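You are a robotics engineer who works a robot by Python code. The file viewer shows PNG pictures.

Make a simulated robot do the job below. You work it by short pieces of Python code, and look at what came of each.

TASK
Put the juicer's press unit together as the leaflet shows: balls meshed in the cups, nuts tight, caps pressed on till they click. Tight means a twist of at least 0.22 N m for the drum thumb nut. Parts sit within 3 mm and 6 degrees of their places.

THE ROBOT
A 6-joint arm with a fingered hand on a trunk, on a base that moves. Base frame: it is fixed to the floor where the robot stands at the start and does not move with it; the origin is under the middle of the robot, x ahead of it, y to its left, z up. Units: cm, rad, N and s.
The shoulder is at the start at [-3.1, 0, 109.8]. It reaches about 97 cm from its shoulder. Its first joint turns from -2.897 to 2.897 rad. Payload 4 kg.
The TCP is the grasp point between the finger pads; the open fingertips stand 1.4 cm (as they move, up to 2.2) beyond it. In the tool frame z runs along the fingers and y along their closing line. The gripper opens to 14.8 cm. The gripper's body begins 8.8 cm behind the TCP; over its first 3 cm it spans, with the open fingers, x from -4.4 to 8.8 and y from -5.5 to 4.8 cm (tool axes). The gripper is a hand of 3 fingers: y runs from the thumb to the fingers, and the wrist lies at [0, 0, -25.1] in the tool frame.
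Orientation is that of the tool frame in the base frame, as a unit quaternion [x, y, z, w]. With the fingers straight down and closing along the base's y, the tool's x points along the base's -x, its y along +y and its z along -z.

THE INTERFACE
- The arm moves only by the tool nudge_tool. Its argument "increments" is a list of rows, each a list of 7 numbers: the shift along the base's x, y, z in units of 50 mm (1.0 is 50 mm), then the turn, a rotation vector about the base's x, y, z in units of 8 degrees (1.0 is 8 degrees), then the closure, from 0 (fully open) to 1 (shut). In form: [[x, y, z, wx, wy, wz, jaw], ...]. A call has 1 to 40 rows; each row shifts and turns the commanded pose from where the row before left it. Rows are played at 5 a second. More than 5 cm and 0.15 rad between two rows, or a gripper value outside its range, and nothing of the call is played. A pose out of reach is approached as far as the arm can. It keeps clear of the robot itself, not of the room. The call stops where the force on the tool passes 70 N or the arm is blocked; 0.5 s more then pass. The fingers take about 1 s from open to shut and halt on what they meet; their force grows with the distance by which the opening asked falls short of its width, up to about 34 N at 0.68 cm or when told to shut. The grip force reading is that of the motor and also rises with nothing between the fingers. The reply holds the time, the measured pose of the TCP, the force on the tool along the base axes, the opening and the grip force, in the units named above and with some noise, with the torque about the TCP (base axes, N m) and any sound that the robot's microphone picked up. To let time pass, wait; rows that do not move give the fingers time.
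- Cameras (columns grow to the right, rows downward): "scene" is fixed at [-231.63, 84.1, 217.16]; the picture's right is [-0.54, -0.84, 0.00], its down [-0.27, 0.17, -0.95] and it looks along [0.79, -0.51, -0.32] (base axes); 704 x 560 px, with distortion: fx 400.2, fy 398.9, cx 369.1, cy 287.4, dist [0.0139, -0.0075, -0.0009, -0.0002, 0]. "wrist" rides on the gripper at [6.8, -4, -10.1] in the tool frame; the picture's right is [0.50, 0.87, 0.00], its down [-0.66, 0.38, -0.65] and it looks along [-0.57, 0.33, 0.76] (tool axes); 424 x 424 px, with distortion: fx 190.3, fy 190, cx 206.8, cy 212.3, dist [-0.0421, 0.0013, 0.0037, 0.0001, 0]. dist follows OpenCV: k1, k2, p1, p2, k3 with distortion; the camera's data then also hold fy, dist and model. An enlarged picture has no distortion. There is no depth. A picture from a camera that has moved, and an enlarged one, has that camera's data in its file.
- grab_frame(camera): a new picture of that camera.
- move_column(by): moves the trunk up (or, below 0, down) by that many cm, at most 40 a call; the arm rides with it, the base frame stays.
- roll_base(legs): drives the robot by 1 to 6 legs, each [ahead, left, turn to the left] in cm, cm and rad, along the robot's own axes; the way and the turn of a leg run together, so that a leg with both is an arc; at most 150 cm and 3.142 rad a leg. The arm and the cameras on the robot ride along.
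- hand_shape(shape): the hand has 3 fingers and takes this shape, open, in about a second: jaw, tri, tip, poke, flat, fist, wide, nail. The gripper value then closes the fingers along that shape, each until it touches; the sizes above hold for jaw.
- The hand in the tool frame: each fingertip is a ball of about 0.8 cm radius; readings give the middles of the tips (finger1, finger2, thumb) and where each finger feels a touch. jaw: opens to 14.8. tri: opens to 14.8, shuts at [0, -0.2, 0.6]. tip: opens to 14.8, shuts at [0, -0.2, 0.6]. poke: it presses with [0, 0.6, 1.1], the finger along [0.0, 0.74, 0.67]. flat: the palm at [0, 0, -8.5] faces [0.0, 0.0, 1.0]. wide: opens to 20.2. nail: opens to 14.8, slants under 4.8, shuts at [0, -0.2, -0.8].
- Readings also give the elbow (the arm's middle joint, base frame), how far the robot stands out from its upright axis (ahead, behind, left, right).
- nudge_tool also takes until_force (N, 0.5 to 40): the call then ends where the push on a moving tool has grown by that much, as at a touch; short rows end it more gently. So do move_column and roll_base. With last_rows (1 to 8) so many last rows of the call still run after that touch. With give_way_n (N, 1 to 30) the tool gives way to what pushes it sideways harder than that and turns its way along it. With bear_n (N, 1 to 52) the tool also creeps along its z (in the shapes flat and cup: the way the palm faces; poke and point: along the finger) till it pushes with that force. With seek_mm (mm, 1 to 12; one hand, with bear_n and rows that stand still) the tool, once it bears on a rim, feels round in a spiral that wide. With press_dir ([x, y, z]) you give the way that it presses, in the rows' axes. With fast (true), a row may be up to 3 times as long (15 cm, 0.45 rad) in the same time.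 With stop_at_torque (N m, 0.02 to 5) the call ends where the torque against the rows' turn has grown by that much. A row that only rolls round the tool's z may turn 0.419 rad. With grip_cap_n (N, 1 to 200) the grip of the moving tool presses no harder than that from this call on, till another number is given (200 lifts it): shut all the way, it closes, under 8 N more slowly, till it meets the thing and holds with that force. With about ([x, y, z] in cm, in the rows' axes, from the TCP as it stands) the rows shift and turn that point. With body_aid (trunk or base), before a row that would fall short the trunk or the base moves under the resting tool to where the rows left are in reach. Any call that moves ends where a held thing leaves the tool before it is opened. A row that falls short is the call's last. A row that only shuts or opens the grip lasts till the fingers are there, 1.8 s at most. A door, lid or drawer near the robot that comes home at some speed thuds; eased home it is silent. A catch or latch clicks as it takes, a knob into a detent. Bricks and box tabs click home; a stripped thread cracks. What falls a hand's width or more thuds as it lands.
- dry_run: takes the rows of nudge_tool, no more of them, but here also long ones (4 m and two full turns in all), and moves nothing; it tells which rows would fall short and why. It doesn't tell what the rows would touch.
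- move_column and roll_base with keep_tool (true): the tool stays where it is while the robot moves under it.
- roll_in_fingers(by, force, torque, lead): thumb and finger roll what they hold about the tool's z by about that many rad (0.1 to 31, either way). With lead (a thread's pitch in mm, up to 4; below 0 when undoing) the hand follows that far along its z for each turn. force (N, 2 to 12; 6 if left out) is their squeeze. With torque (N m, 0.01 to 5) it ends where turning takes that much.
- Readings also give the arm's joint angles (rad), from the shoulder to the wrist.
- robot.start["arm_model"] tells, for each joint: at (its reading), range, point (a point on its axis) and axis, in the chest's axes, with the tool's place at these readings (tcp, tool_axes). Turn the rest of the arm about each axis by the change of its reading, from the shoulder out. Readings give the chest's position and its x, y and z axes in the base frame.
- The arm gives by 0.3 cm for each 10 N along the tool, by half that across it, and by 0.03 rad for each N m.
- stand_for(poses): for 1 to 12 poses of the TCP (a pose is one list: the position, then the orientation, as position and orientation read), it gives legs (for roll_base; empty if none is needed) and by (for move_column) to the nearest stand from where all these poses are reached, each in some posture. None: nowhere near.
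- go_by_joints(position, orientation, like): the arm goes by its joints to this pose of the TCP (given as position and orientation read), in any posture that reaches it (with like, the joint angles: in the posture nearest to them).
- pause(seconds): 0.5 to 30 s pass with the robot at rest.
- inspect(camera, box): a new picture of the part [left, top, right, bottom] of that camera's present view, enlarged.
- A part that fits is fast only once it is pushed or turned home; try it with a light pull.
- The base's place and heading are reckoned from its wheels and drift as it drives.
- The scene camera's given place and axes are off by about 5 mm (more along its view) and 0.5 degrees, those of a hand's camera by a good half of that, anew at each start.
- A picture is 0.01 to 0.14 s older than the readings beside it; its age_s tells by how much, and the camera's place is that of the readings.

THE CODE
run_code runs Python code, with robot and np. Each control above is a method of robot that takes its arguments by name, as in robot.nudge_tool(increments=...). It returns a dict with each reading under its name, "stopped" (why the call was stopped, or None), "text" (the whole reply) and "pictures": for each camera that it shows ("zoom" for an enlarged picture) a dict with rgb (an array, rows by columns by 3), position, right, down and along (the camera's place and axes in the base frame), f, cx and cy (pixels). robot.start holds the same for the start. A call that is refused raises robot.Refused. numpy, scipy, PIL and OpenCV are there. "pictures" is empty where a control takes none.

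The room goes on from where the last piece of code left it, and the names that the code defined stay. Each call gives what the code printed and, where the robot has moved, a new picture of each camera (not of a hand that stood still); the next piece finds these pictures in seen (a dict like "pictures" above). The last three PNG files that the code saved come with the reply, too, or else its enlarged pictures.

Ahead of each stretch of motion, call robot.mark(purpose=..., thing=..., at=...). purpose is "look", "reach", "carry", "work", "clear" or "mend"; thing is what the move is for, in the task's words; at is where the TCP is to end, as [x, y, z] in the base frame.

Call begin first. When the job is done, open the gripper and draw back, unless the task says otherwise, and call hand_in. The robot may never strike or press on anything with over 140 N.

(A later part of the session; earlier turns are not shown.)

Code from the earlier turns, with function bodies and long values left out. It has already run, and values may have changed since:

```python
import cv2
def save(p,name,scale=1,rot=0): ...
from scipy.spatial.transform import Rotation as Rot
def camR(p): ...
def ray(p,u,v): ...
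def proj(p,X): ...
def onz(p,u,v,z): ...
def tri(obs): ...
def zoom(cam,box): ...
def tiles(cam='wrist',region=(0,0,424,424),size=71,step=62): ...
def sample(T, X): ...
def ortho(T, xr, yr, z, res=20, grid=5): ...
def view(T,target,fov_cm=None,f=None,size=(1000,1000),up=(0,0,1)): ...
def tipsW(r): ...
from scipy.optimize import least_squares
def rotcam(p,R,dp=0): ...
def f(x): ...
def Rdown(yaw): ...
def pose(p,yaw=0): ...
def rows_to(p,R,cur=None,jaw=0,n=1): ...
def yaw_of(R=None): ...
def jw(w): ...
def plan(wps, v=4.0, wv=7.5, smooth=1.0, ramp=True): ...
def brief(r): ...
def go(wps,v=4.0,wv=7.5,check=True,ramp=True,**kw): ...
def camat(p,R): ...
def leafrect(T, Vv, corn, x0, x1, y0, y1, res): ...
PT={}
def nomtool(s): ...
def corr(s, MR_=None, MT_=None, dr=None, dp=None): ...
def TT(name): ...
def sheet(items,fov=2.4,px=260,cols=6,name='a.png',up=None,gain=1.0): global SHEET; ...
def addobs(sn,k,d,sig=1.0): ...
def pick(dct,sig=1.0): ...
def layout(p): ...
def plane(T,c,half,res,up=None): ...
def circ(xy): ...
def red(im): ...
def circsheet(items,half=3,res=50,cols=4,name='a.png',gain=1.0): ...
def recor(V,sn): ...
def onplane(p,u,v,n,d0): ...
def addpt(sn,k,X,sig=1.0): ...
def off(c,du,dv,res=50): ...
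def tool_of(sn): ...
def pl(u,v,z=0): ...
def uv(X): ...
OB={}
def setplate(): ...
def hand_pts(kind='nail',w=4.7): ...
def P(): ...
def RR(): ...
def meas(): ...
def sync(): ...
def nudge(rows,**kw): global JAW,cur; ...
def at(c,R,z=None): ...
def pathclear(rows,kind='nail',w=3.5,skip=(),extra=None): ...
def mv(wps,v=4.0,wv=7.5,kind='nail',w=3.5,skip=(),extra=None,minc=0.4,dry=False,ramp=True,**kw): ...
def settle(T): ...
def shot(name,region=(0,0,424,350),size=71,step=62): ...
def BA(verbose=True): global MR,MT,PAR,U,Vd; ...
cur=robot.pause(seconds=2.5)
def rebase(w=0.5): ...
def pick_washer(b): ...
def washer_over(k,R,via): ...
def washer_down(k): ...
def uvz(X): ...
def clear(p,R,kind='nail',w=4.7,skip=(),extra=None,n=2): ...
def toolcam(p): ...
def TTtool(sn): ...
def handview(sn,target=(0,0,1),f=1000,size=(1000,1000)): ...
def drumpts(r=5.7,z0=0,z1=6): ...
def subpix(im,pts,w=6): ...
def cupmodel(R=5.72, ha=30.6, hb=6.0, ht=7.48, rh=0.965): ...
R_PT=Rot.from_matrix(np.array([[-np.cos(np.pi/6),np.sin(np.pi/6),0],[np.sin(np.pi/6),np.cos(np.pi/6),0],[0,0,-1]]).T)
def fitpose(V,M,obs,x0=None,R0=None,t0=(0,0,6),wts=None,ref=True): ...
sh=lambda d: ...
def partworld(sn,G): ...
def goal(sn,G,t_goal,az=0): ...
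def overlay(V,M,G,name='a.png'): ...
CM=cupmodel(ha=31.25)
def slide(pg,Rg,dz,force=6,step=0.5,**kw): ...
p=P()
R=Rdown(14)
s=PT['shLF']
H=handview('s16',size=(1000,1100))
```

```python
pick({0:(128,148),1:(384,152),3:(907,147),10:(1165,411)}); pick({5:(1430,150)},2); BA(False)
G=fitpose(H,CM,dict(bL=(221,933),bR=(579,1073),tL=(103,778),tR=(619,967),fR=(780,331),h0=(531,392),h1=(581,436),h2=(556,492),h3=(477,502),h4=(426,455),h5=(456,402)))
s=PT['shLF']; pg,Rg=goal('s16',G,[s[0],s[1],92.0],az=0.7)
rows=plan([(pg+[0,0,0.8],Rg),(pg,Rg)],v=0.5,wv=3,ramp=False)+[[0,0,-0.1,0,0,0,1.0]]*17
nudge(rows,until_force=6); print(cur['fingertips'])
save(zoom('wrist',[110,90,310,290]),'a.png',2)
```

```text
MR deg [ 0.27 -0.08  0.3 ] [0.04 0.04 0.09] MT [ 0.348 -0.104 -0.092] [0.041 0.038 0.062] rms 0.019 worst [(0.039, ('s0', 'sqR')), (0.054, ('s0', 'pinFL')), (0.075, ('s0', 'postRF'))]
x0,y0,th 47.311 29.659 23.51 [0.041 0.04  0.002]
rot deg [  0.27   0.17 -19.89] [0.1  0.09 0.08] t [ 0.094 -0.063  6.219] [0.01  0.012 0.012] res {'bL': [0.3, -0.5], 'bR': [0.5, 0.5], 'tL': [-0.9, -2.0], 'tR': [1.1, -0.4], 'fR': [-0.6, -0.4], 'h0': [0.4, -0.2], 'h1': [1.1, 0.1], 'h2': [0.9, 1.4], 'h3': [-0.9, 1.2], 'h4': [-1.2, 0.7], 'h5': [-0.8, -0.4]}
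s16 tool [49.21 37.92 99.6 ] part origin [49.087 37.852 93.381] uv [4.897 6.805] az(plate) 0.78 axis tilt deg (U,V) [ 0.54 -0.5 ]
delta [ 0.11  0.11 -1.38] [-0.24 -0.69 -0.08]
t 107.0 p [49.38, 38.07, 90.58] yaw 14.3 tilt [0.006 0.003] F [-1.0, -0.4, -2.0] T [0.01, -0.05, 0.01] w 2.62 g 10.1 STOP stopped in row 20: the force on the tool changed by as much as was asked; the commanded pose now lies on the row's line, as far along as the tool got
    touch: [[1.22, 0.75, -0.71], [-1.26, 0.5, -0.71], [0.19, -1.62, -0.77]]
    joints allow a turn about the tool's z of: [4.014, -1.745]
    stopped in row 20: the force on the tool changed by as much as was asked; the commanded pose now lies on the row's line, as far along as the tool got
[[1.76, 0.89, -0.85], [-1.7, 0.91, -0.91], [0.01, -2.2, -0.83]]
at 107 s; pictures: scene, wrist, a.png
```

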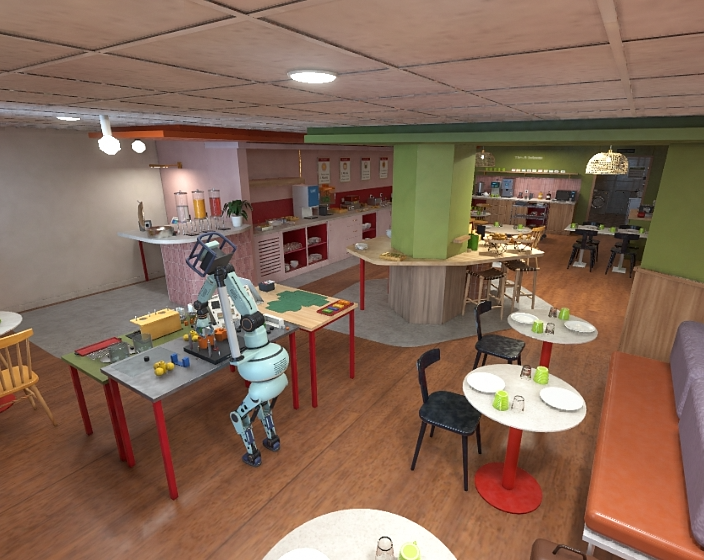

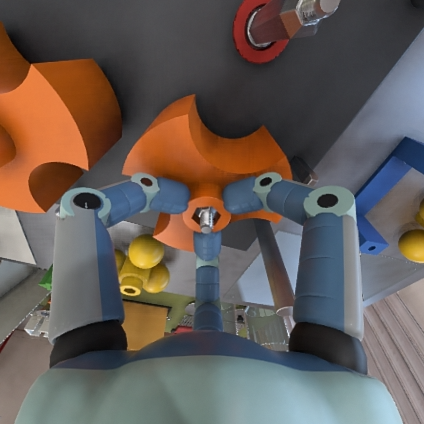

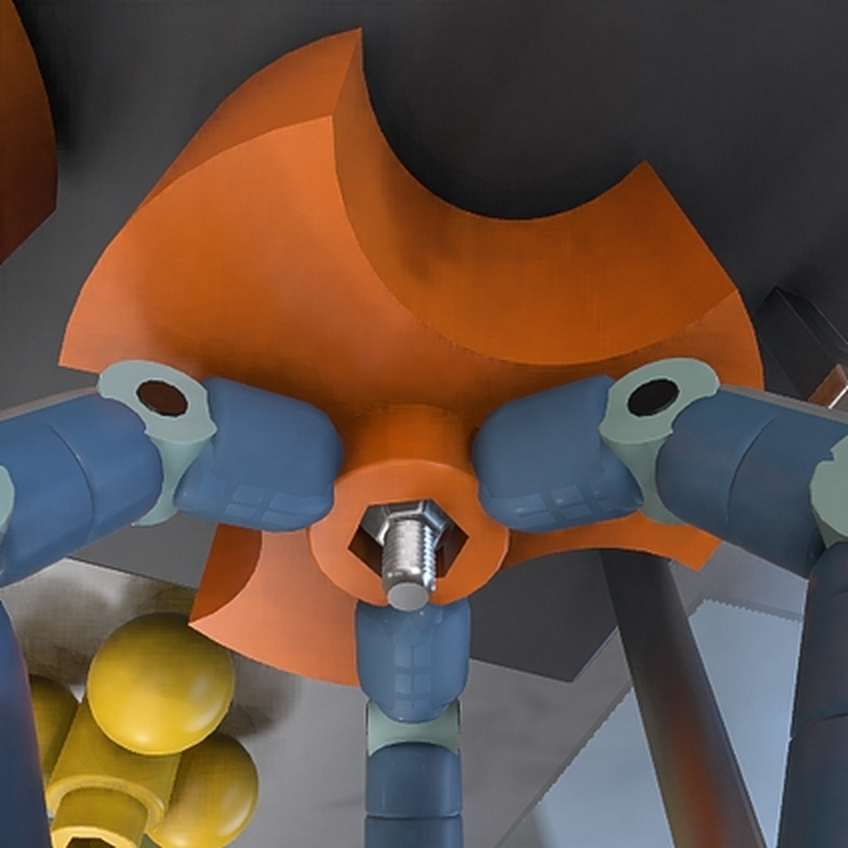

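```python
p=P(); robot.mark(purpose='clear',thing='cup drum',at=[p[0],p[1],98])
nudge([[0,0,0,0,0,0,jw(4.7)]])
save(zoom('wrist',[160,160,260,260]),'b.png',1.5)
OB['dLF']=(*PT['shLF'][:2],5.75,90.25); OB['dLFh']=(*PT['shLF'][:2],1.6,91.7)
c=np.array([32.56,68.8,87.5]); R=Rdown(26.5); p=P()
robot.mark(purpose='reach',thing='ball drum',at=[c[0],c[1],86.2])
mv([((p[0],p[1],94.2),None),((46.5,42.5,97),Rdown(17)),((37,61,96),R),((c[0]+0.5,c[1]-0.8,92),R),((c[0],c[1],89),R)],v=4.4,w=4.7,skip=('shLF','dLF','dLFh'))
shot('s17',(0,0,424,335))
H=handview('s17',size=(1200,1200)); save(H,'a.png')
```

```text
t 108.0 p [49.52, 38.26, 90.62] yaw 14.3 tilt [0.005 0.005] F [0.8, 0.6, -0.8] T [0.01, 0.01, 0.0] w 4.81 g 0.2  
    mean force: [-0.67, -0.37, -0.63]
    joints allow a turn about the tool's z of: [4.014, -1.745]
    meas-cmd [0.14 0.19 0.04] [0.11 0.01 0.  ]
clear [(1.52, 'yel2', [32.6, 68.8, 89.0]), (2.71, 'postLF', [46.9, 42.1, 96.3]), (3.45, 'yel2b', [32.6, 68.8, 89.0])] rows 11
t 110.7 p [32.61, 68.89, 89.03] yaw 26.5 tilt [-0.001 -0.002] F [-0.3, 0.4, 0.7] T [-0.02, -0.01, -0.01] w 4.78 g 0.1  
    joints allow a turn about the tool's z of: [3.665, -2.269]
    meas-cmd [0.05 0.09 0.03] [-0.14  0.09 -0.04]
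at 111 s; pictures: scene, wrist, b.png, a.png
```

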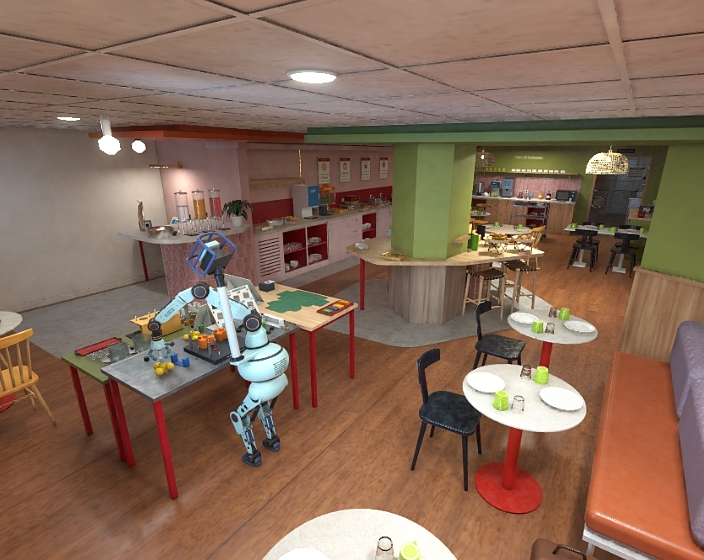

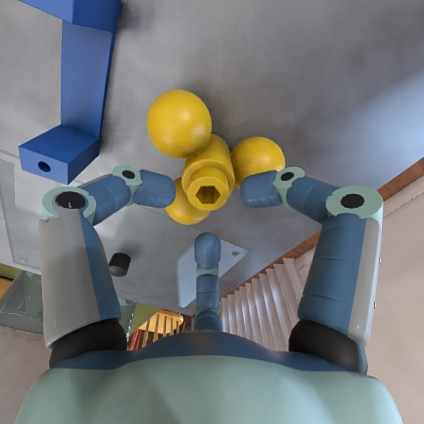

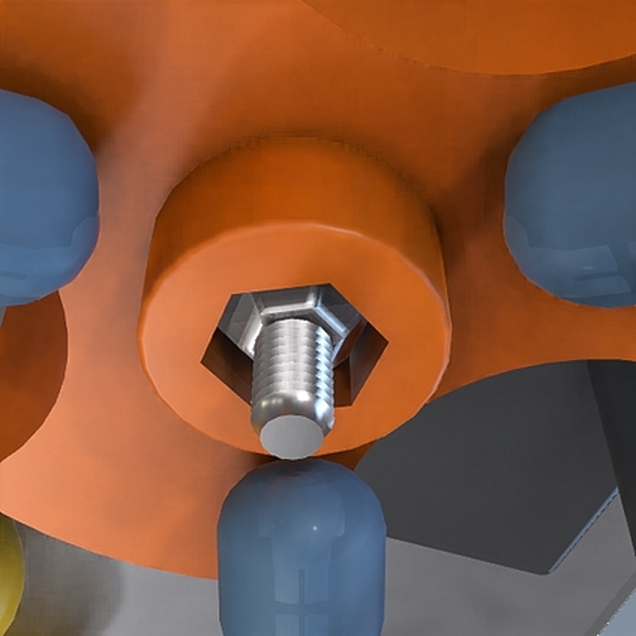

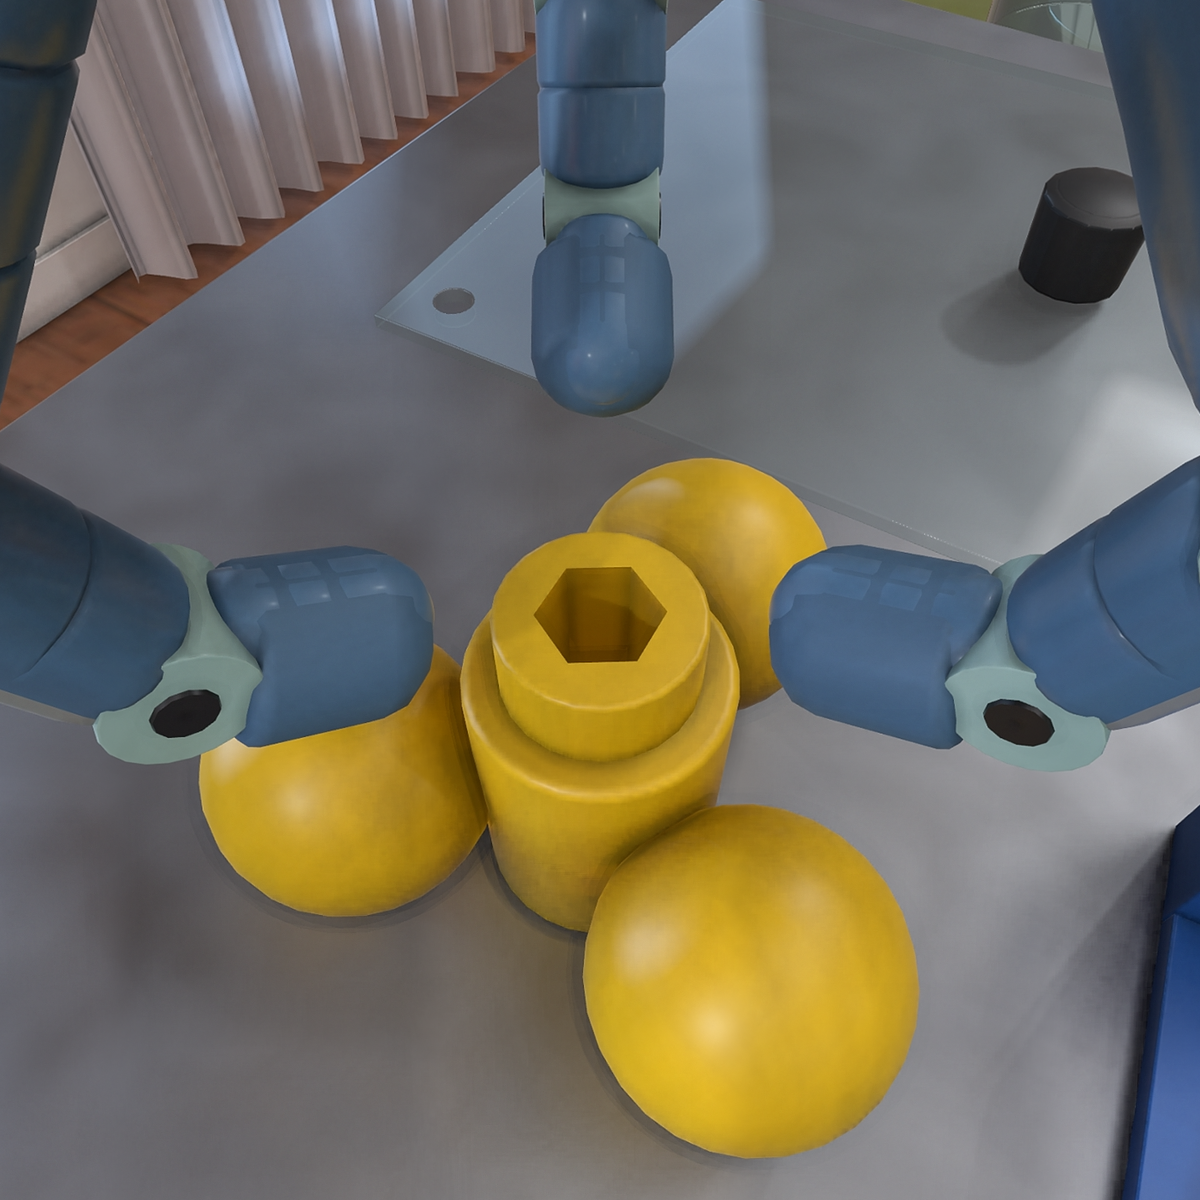

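```python
YD=[4.3,3.0,2.3]
HEX={'h%d'%i:[0.965*np.cos(np.radians(-60*i)),0.965*np.sin(np.radians(-60*i)),7.48] for i in range(6)}
def fityel(V,az,t0,hexobs=None,dims=False,name='a.png'):
    global YD
    im=V['rgb'].astype(np.float32); yl=((im[...,0]>1.6*im[...,2])&(im[...,1]>1.3*im[...,2])&(im[...,0]<1.55*im[...,1])&(im[...,0]-im[...,2]>35))
    blue=im[...,2]>1.18*im[...,0]; blue=cv2.dilate(blue.astype(np.uint8),np.ones((9,9)))>0
    blk=cv2.dilate((im.sum(2)==0).astype(np.uint8),np.ones((9,9)))>0
    m=cv2.morphologyEx(yl.astype(np.uint8),cv2.MORPH_OPEN,np.ones((3,3)))
    E=np.vstack([c[:,0] for c in cv2.findContours(m,cv2.RETR_LIST,cv2.CHAIN_APPROX_NONE)[0]]); E=E[~blue[E[:,1],E[:,0]]&~blk[E[:,1],E[:,0]]][::3]
    Rc=camR(V); D=np.c_[(E[:,0]-V['cx'])/V['f'],(E[:,1]-V['cy'])/V['f'],np.ones(len(E))]@Rc; D/=np.linalg.norm(D,axis=1,keepdims=True)
    R0=R_PT*Rot.from_euler('z',az,degrees=True)
    def pose(x): return R0*Rot.from_rotvec(x[:3]),x[3:6]
    def dist(x):
        R,t=pose(x); d=x[6:9] if dims else YD
        C=R.apply([[d[0]*np.cos(a),d[0]*np.sin(a),d[1]] for a in np.radians([0,120,240])])+t-V['position']; L=np.linalg.norm(C,axis=1)
        return (np.arccos(np.clip(D@(C/L[:,None]).T,-1,1))-np.arcsin(d[2]/L))*V['f']
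    x=np.r_[0,0,0,t0,YD if dims else []]; HX=np.array(list(HEX.values()))
    def hexp(x): R,t=pose(x); return proj(V,R.apply(HX)+t)
    q=subpix(V['rgb'],np.array(hexobs,float),5)
    for th in(25,10,4,2.5):
        d=dist(x); j=np.abs(d).argmin(1); ok=np.abs(d[np.arange(len(d)),j])<th
        hi=[int(np.linalg.norm(hexp(x)-p,axis=1).argmin()) for p in q]
        def f(x):
            e=list(0.35*dist(x)[np.arange(len(j)),j][ok])+list((hexp(x)[hi]-q).ravel())
            if dims: e+=list(x[:2]/0.002)
            return np.array(e)
        s=least_squares(f,x,loss='soft_l1'); x=s.x
    sd=np.sqrt(np.diag(np.linalg.inv(s.jac.T@s.jac)))
    print('n',[int((ok&(j==i)).sum()) for i in range(3)],'rot',np.degrees(x[:3]).round(2),np.degrees(sd[:3]).round(2),'t',x[3:].round(3),sd[3:].round(3),'hexres',(hexp(x)[hi]-q).round(1).tolist())
    if dims: YD=list(x[6:9])
    o=V['rgb'].copy(); o[E[ok,1],E[ok,0]]=(255,0,0)
    for p in E[ok]: cv2.circle(o,(int(p[0]),int(p[1])),1,(255,0,0),-1)
    for p in hexp(x): cv2.circle(o,(int(round(p[0])),int(round(p[1]))),5,(0,0,255),1)
    save(o,name); return pose(x)
G=fityel(H,-30,(0,0,9.0),[(566,568),(632,567),(667,613),(638,661),(566,662),(534,615)],dims=True)
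partworld('s17',G)
```

```text
n [116, 138, 271] rot [ 0.13 -0.03  1.73] [0.09 0.08 0.05] t [-0.136  0.097  9.003  4.406  2.975  2.587] [0.052 0.031 0.082 0.031 0.038 0.019] hexres [[-0.5, -0.1], [-0.1, -0.1], [-0.3, -0.0], [-0.3, 0.2], [-0.5, -0.1], [0.0, 0.0]]
s17 tool [32.49 68.86 88.93] part origin [32.578 68.991 79.927] uv [ 2.178 41.944] az(plate) 4.67 axis tilt deg (U,V) [-0.01 -0.01]
at 111 s; pictures: a.png
```

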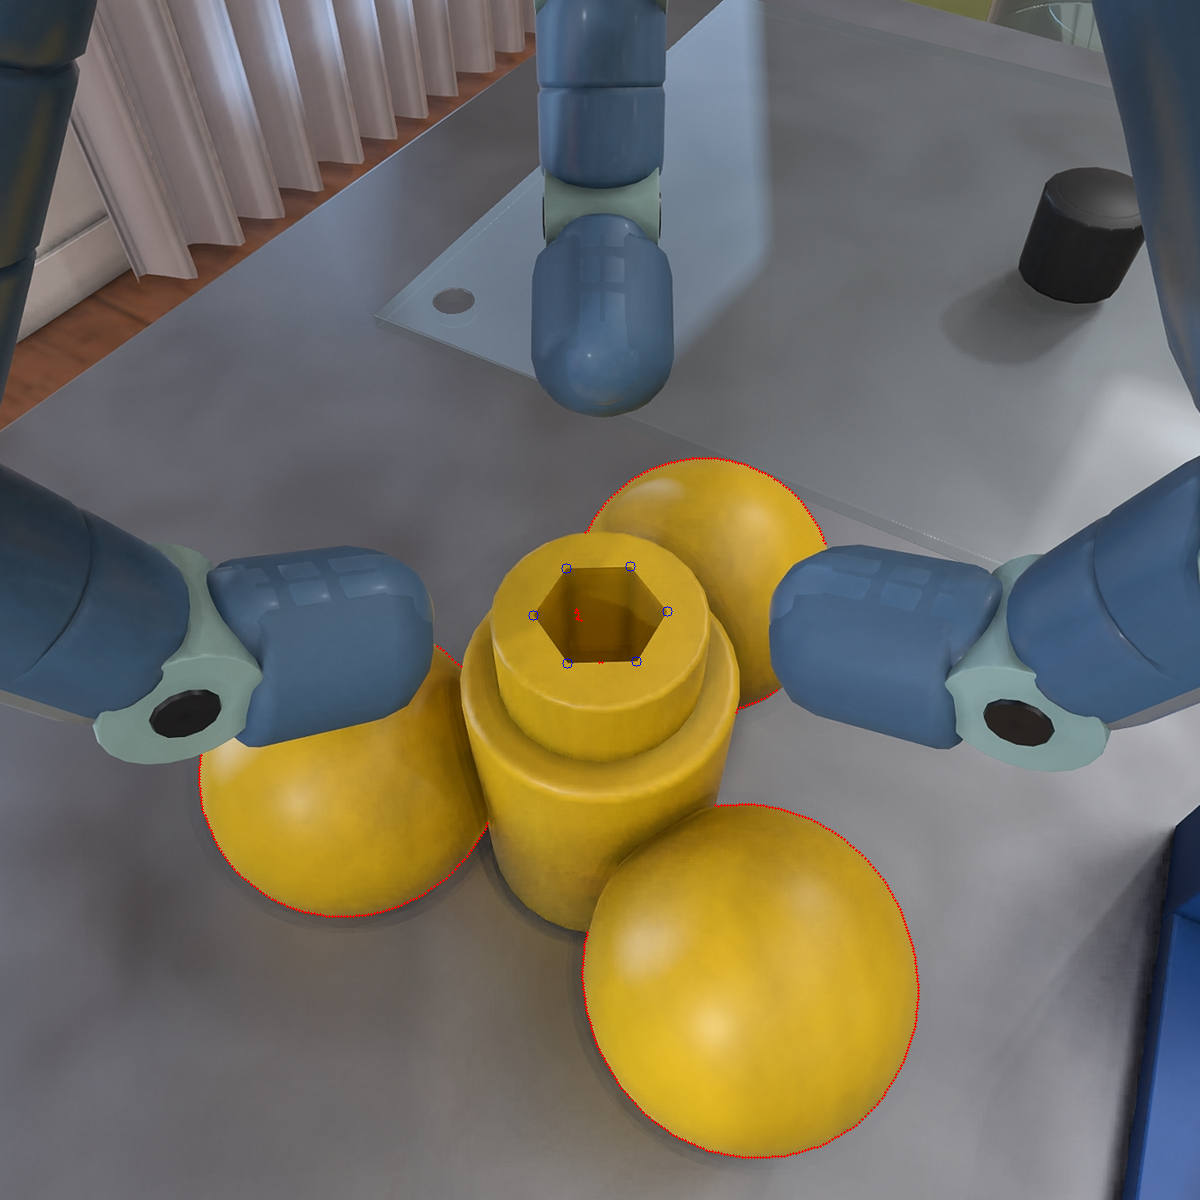

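```python
YD=[4.4,3.0,2.585]
def yelpts(az,zb=6.15):
    R=R_PT*Rot.from_euler('z',az,degrees=True)
    return np.array([[*(R.apply([4.4*np.cos(a),4.4*np.sin(a),3.0])+[0,0,zb]),2.6] for a in np.radians([0,120,240])]+[[*(R.apply([1.3*np.cos(a),1.3*np.sin(a),0.9])+[0,0,zb]),0.9] for a in np.radians(np.arange(0,360,60))])
def grip_hub(sn,G,z=86.15,cap=10):
    p,M=tool_of(sn); c=p+M@(G[1]+G[0].apply([0,0,6.8])); d=c-p; tz=(p[2]+meas()[0][2]+P()[2])/3
    q=P()+[d[0],d[1],z-tz]
    nudge(plan([(q,None,jw(4.2))],v=1.5))
    nudge([[0,0,0,0,0,0,1.0]],grip_cap_n=cap); print(cur['fingertips'])
grip_hub('s17',G)
for k in('yel2','yel2b'): OB.pop(k)
rebase(0.5); p=P()
s=PT['shLN']; R=Rdown(26.5-4.0)
robot.mark(purpose='carry',thing='ball drum',at=[s[0],s[1],90.3])
nudge([[0,0,0.2,0,0,0,1.0]]*2)
assert cur['grip_width']>2.2 and cur['contact_force'][2]<-0.5
mv([((p[0],p[1],93),None),((34,62,101),Rdown(26)),((38.5,50,103.3),R),((s[0],s[1]+5,102.5),R),((s[0],s[1],99.7),R)],v=3.2,wv=5,extra=yelpts(-28))
shot('s18',(0,0,424,290))
H=handview('s18',size=(1200,1200)); save(H,'a.png')
sheet([('s18',k) for k in('shRF','shLF','shRN','pinFR','pinFL','sqR','postLN','pinNL','boltL','sqL','postLF','postRN')],cols=6,name='b.png')
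```

```text
t 111.9 p [32.68, 69.09, 86.16] yaw 26.5 tilt [-0.001 -0.002] F [0.1, -0.9, 0.3] T [0.01, -0.02, 0.01] w 4.14 g 0.0  
    joints allow a turn about the tool's z of: [3.665, -2.269]
    meas-cmd [ 0.04  0.16 -0.  ] [-0.14  0.09 -0.04]
t 113.1 p [32.71, 69.11, 86.16] yaw 26.5 tilt [-0.001 -0.002] F [0.0, 0.4, -0.1] T [-0.01, -0.01, 0.0] w 2.6 g 6.6  
    mean force: [0.0, 0.25, -0.19]
    touch: [[1.26, 0.69, -0.81], [-1.17, 0.58, -0.8], [-0.02, -1.6, -0.93]]
    joints allow a turn about the tool's z of: [3.665, -2.269]
    meas-cmd [ 0.07  0.18 -0.  ] [-0.14  0.09 -0.04]
[[1.89, 0.99, -0.8], [-1.77, 0.92, -0.81], [0.04, -2.24, -0.91]]
t 114.0 p [32.7, 69.0, 88.26] yaw 26.5 tilt [-0.001 -0.002] F [0.6, -0.1, -3.2] T [0.01, 0.02, 0.01] w 2.56 g 10.0  
    touch: [[1.18, 0.68, -0.9], [-1.22, 0.64, -0.79], [-0.06, -1.55, -0.88]]
    joints allow a turn about the tool's z of: [3.665, -2.269]
    meas-cmd [ 0.02 -0.02  0.1 ] [-0.14  0.09 -0.04]
clear [(0.66, 'shLN', [39.9, 33.9, 99.7]), (2.17, 'postLN', [39.9, 35.7, 100.7]), (3.42, 'shLF', [39.9, 33.9, 99.7])] rows 16
t 117.5 p [39.95, 33.94, 99.86] yaw 22.4 tilt [ 0.003 -0.004] F [-0.2, -0.1, -2.3] T [0.02, -0.01, -0.01] w 2.52 g 10.5  
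    touch: [[1.23, 0.6, -0.94], [-1.16, 0.51, -0.79], [-0.04, -1.62, -0.96]]
    joints allow a turn about the tool's z of: [4.189, -1.745]
    meas-cmd [0.03 0.07 0.16] [-0.2  -0.16 -0.13]
at 118 s; pictures: scene, wrist, a.png, b.png
```

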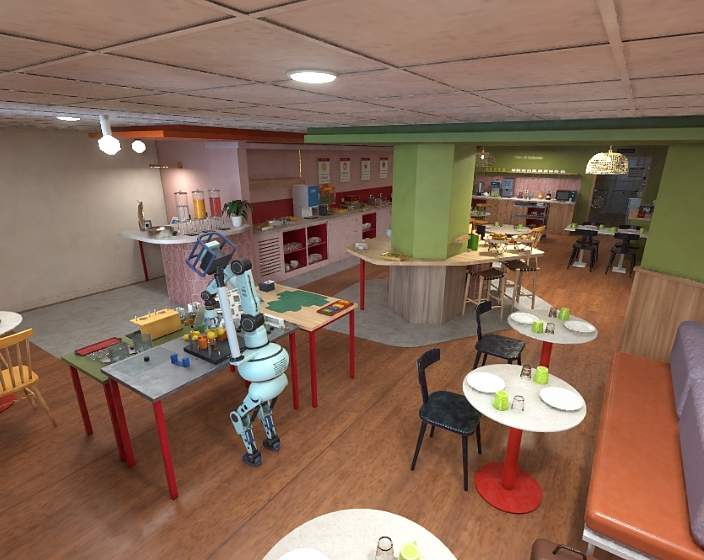

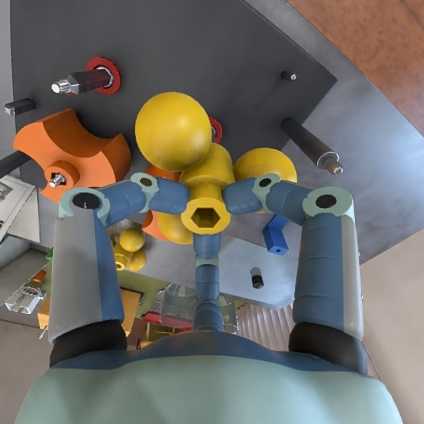

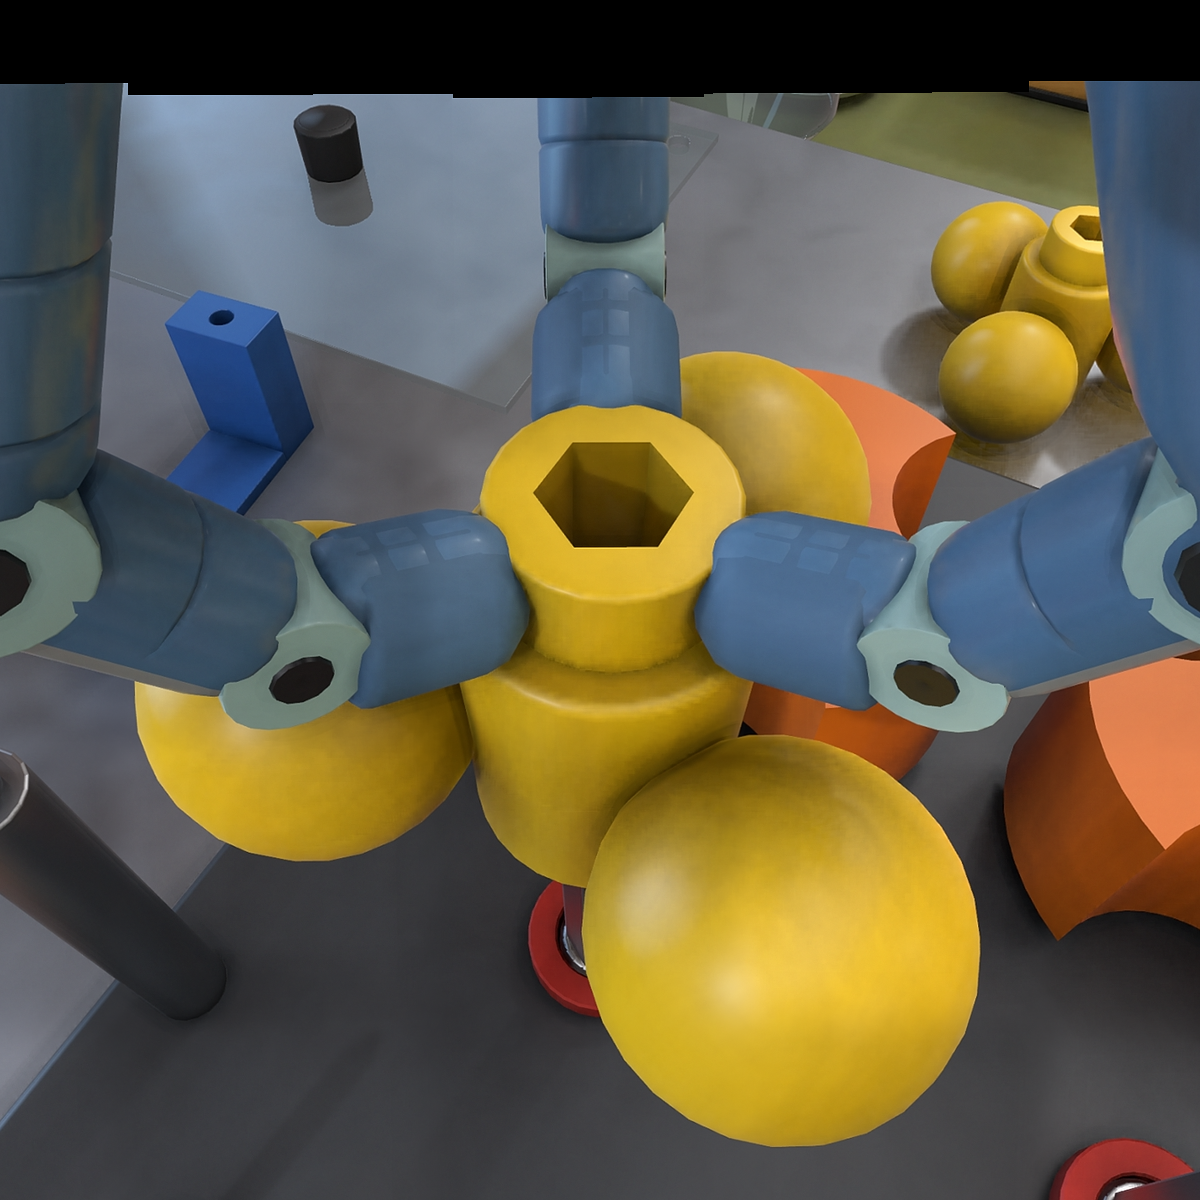

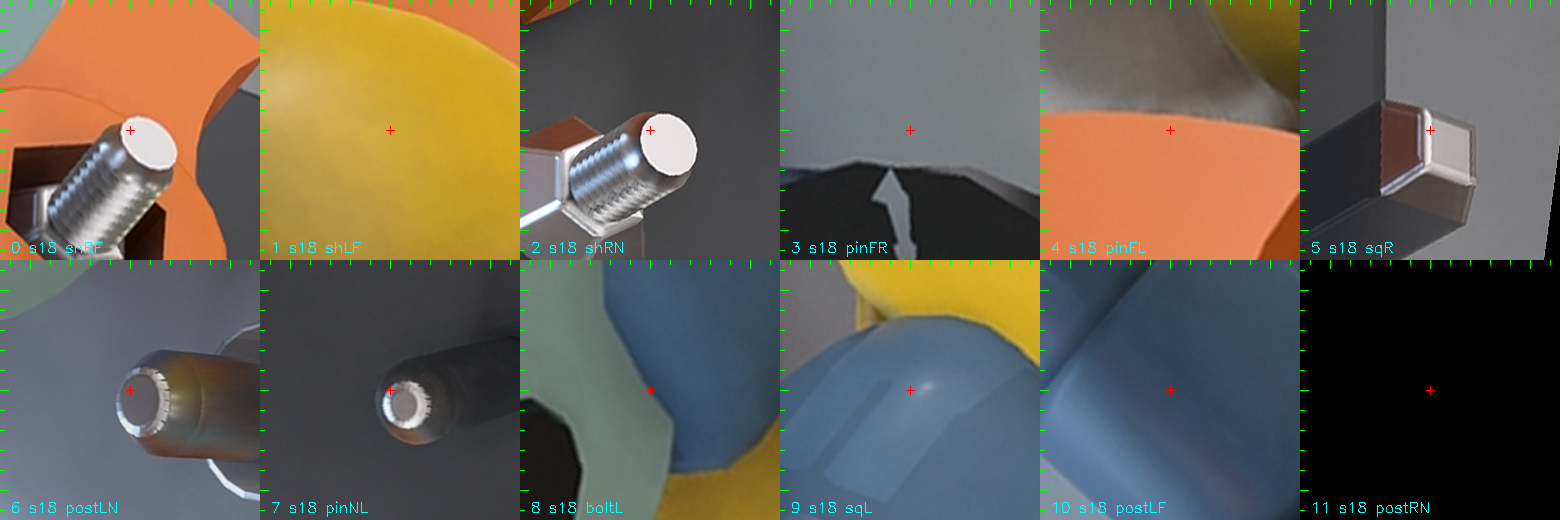

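```python
pick({0:(148,143),2:(668,144),5:(1450,147),6:(140,401),7:(404,404)}); BA(False)
G=fityel(H,-29,(0,0,6.15),[(571,442),(651,442),(694,493),(659,547),(574,547),(533,493)])
s=PT['shLN']; pg,Rg=goal('s18',G,[s[0],s[1],92.0],az=0.0)
```

```text
MR deg [ 0.26 -0.07  0.29] [0.04 0.04 0.09] MT [ 0.344 -0.096 -0.086] [0.039 0.036 0.062] rms 0.018 worst [(0.042, ('s0', 'sqR')), (0.053, ('s0', 'pinFL')), (0.073, ('s0', 'postRF'))]
x0,y0,th 47.321 29.664 23.51 [0.039 0.038 0.001]
n [95, 141, 312] rot [1.49 0.08 0.25] [0.07 0.07 0.05] t [ 0.036 -0.     6.152] [0.006 0.006 0.007] hexres [[-0.1, 0.4], [0.2, 0.5], [-0.0, 0.5], [0.1, 0.4], [-0.4, 0.3], [-0.0, 0.4]]
s18 tool [39.83 33.85 99.76] part origin [39.8   33.812 93.609] uv [-5.242  6.804] az(plate) 0.14 axis tilt deg (U,V) [ 0.15 -1.27]
delta [ 0.06  0.18 -1.61] [-1.1  -0.64 -0.14]
at 118 s; pictures: a.png
```

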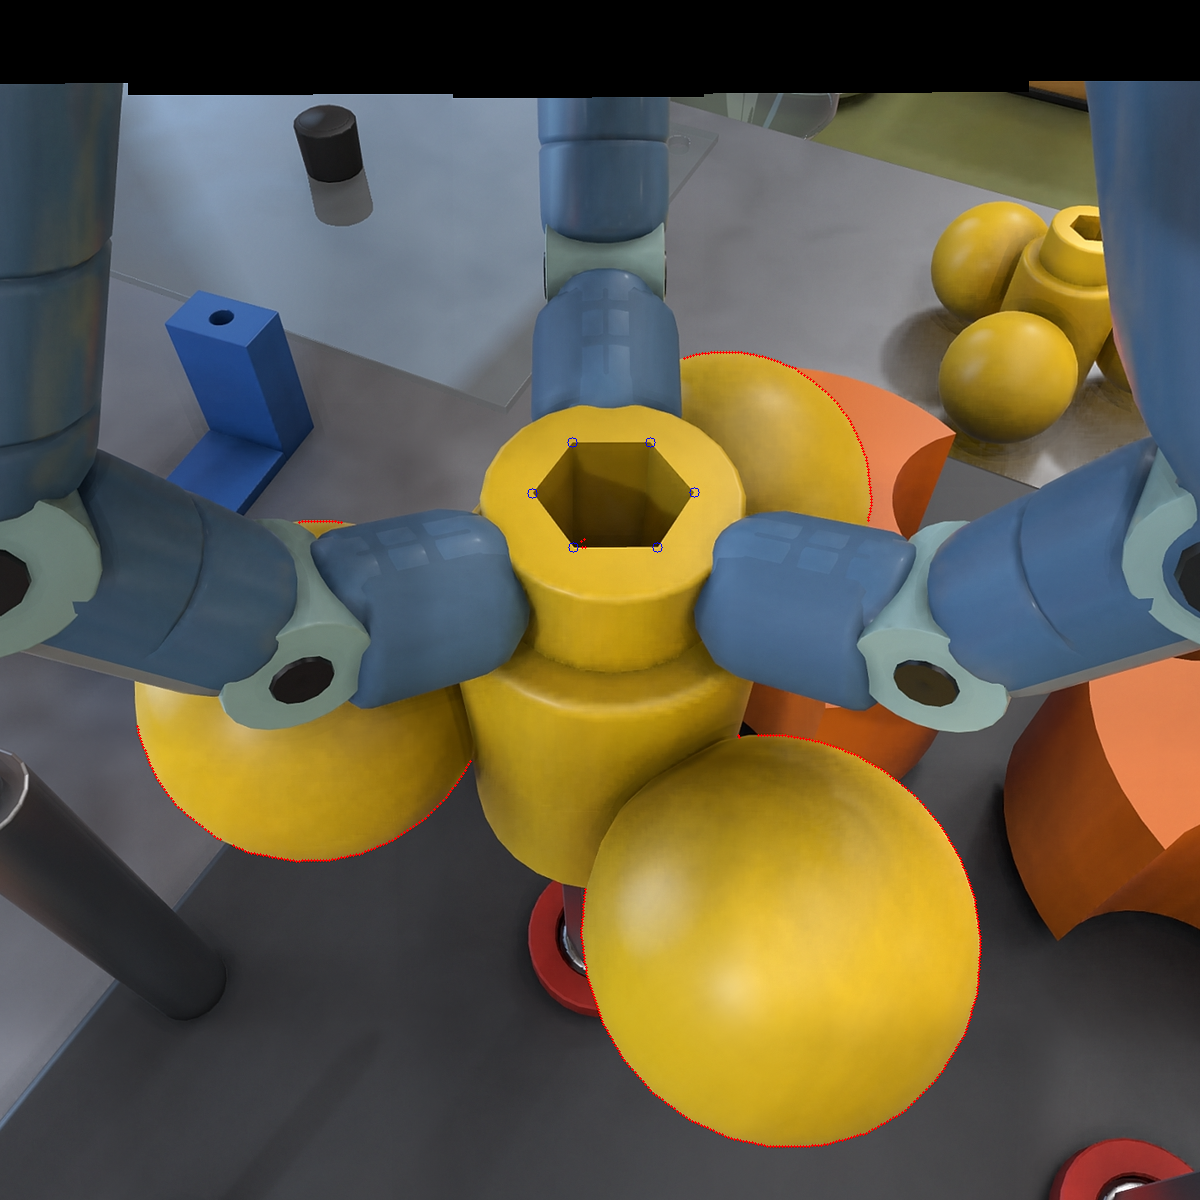

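```python
rows=plan([(pg+[0,0,0.8],Rg),(pg,Rg)],v=0.5,wv=3,ramp=False)+[[0,0,-0.1,0,0,0,1.0]]*17
nudge(rows,until_force=6); print(cur['fingertips'])
save(zoom('wrist',[110,70,310,270]),'a.png',2)
```

```text
t 122.3 p [39.97, 34.07, 90.45] yaw 22.4 tilt [ 0.013 -0.024] F [-1.0, 0.5, 0.5] T [0.01, 0.0, -0.05] w 2.54 g 10.0 STOP stopped in row 21: the force on the tool changed by as much as was asked; the commanded pose now lies on the row's line, as far along as the tool got
    touch: [[1.14, 0.57, -0.94], [-1.26, 0.63, -0.78], [-0.02, -1.64, -0.89]]
    joints allow a turn about the tool's z of: [4.014, -1.92]
    stopped in row 21: the force on the tool changed by as much as was asked; the commanded pose now lies on the row's line, as far along as the tool got
[[1.69, 0.92, -0.94], [-1.73, 0.78, -0.73], [0.04, -2.24, -0.91]]
at 122 s; pictures: scene, wrist, a.png
```

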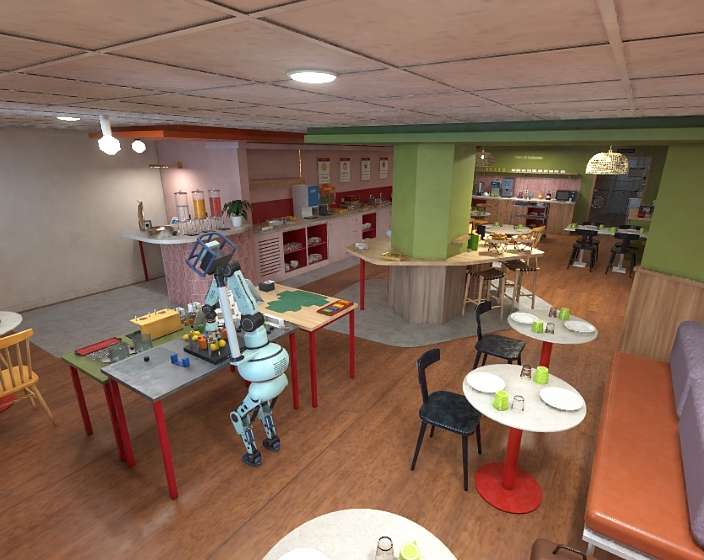

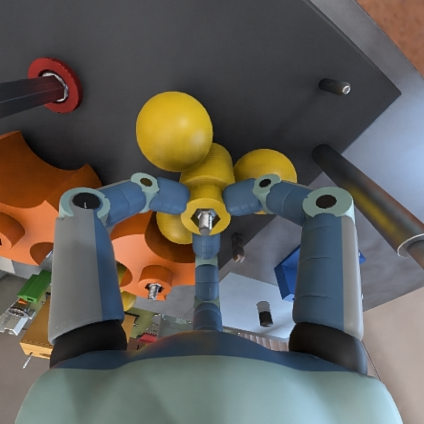

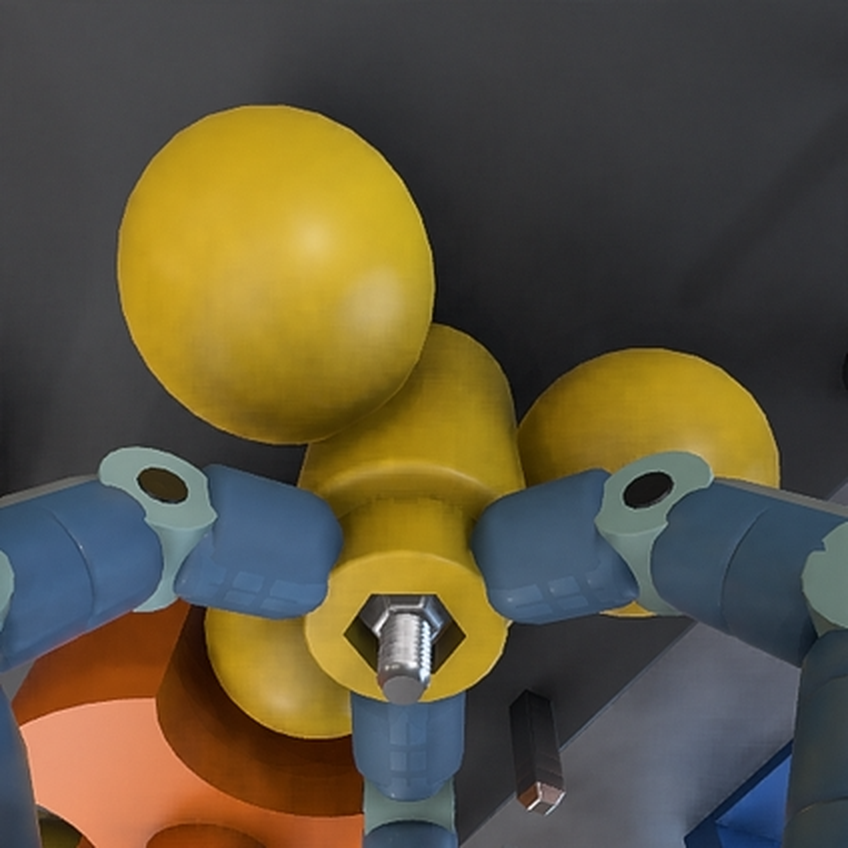

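```python
p=P(); robot.mark(purpose='clear',thing='ball drum',at=[p[0],p[1],96])
nudge([[0,0,0,0,0,0,jw(4.7)]]); rebase(0.5); p=P()
OB['dLN']=(*PT['shLN'][:2],7.0,89.9); OB['dLNh']=(*PT['shLN'][:2],1.6,91.7)
c=np.array([70.92,42.86,87.5]); R=Rdown(15.5)
robot.mark(purpose='reach',thing='ball drum',at=[c[0],c[1],86.2])
mv([((p[0],p[1],94.2),None),((44,35.5,96.3),Rdown(21)),((63,41,95.5),R),((c[0]-0.8,c[1]-0.2,92),R),((c[0],c[1],89),R)],v=4.4,w=4.7,skip=('shLN','dLN','dLNh'))
shot('s19',(0,0,424,335))
H=handview('s19',size=(1200,1200)); save(H,'a.png')
```

```text
t 123.4 p [39.98, 34.08, 90.47] yaw 22.4 tilt [ 0.011 -0.024] F [0.9, 0.5, 0.3] T [0.02, -0.01, 0.01] w 4.81 g 0.1  
    mean force: [0.15, -0.18, 0.15]
    joints allow a turn about the tool's z of: [4.014, -1.92]
    meas-cmd [0.01 0.01 0.02] [-0.02  0.11 -0.  ]
clear [(1.58, 'yel1', [70.9, 42.9, 89.0]), (1.74, 'dLF', [40.0, 34.1, 91.5]), (2.88, 'shLF', [53.7, 38.3, 95.9])] rows 11
t 126.1 p [71.05, 42.82, 88.83] yaw 15.6 tilt [ 0.    -0.002] F [0.7, -0.6, -0.4] T [-0.01, 0.03, -0.04] w 4.81 g 0.1  
    joints allow a turn about the tool's z of: [4.363, -1.571]
    meas-cmd [ 0.13 -0.04 -0.17] [-0.11 -0.02  0.13]
at 126 s; pictures: scene, wrist, a.png
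```

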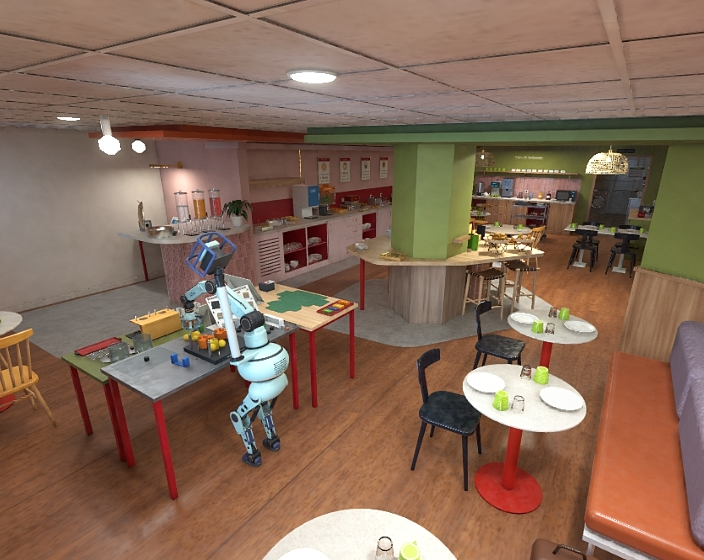

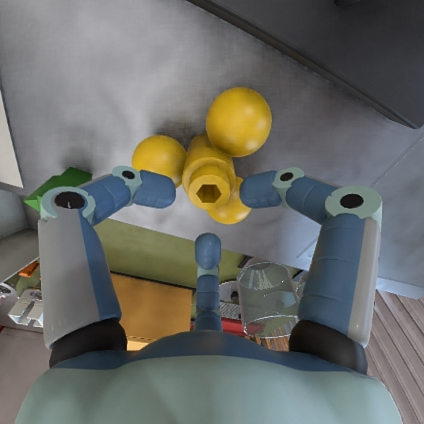

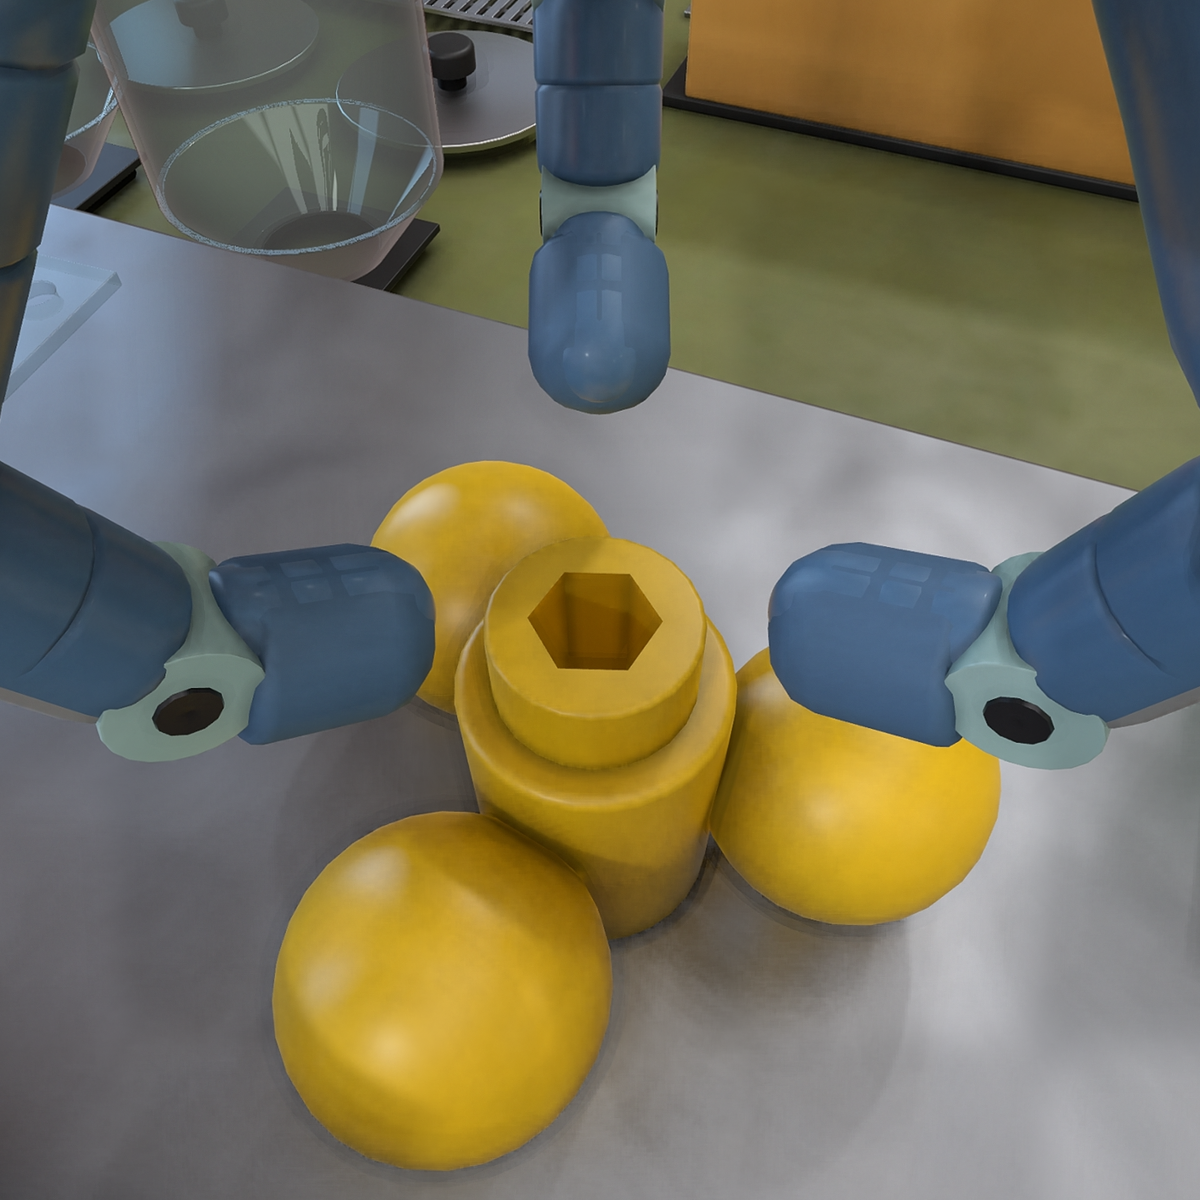

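```python
G=fityel(H,30,(0,0,8.9),[(564,572),(630,573),(662,622),(629,670),(556,668),(528,619)],name='c.png'); t,Rw=partworld('s19',G)
grip_hub('s19',G)
for k in[k for k in OB if k.startswith('yel1')]: OB.pop(k)
rebase(0.5); p=P()
s=PT['shRN']; R=Rdown(-35.5)
robot.mark(purpose='carry',thing='ball drum',at=[s[0],s[1],90.3])
nudge([[0,0,0.2,0,0,0,1.0]]*2)
assert cur['grip_width']>2.2 and cur['contact_force'][2]<-0.5
mv([((p[0]-0.3,p[1]-0.2,94),None),((65,38.5,101),Rdown(3)),((s[0]+4,s[1]+3.5,101),R),((s[0],s[1],99.7),R)],v=3.2,wv=5.5,extra=yelpts(30))
shot('s20',(0,0,424,290))
H=handview('s20',size=(1200,1200)); save(H,'a.png')
sheet([('s20',k) for k in('shRF','shLF','shLN','pinFR','pinNR','sqR','postLN','pinNL','boltR','sqL','postLF','postRN')],cols=6,name='b.png')
```

```text
n [108, 275, 140] rot [-0.01  0.01 -2.1 ] [0.08 0.08 0.05] t [0.046 0.06  8.932] [0.006 0.007 0.009] hexres [[-0.2, 0.6], [0.2, 0.4], [0.0, 0.5], [0.2, 0.2], [-0.1, 0.1], [0.3, 0.1]]
s19 tool [70.8  42.68 88.81] part origin [70.74  42.712 79.877] uv [26.68   2.623] az(plate) 49.95 axis tilt deg (U,V) [0.06 0.08]
t 127.2 p [70.88, 42.84, 86.03] yaw 15.2 tilt [ 0.    -0.002] F [0.0, 0.2, 0.1] T [-0.02, 0.0, 0.0] w 4.17 g 0.0  
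    joints allow a turn about the tool's z of: [4.363, -1.571]
    meas-cmd [ 0.02 -0.06 -0.24] [-0.11 -0.02 -0.33]
t 128.5 p [70.89, 42.85, 86.0] yaw 15.2 tilt [ 0.    -0.002] F [-0.1, 0.4, -0.2] T [0.03, 0.0, 0.01] w 2.59 g 7.1  
    mean force: [-0.03, -0.03, 0.15]
    touch: [[1.22, 0.66, -0.8], [-1.15, 0.62, -0.78], [-0.08, -1.61, -0.83]]
    joints allow a turn about the tool's z of: [4.363, -1.571]
    meas-cmd [ 0.03 -0.05 -0.27] [-0.11 -0.02 -0.33]
[[1.75, 1.03, -0.82], [-1.76, 0.98, -0.78], [0.01, -2.11, -0.91]]
t 129.4 p [70.9, 42.9, 88.15] yaw 15.2 tilt [ 0.    -0.002] F [-0.7, 0.3, -3.6] T [-0.02, 0.0, 0.02] w 2.49 g 9.8  
    touch: [[1.17, 0.55, -0.84], [-1.19, 0.78, -0.82], [0.05, -1.61, -0.89]]
    joints allow a turn about the tool's z of: [4.363, -1.571]
    meas-cmd [0.03 0.02 0.01] [-0.11 -0.02 -0.33]
clear [(0.66, 'shRN', [45.4, 21.4, 99.7]), (2.06, 'shRF', [52.4, 27.5, 101.0]), (3.06, 'postRN', [45.4, 21.4, 99.7])] rows 15
t 132.8 p [45.28, 21.36, 99.78] yaw -35.6 tilt [0.003 0.001] F [0.2, 0.2, -2.7] T [-0.05, 0.0, -0.04] w 2.49 g 9.9  
    touch: [[1.28, 0.57, -0.87], [-1.24, 0.64, -0.81], [0.05, -1.57, -0.94]]
    joints allow a turn about the tool's z of: [3.665, -2.269]
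    meas-cmd [-0.08 -0.03  0.08] [ 0.07 -0.14 -0.14]
at 133 s; pictures: scene, wrist, c.png, a.png, b.png
```

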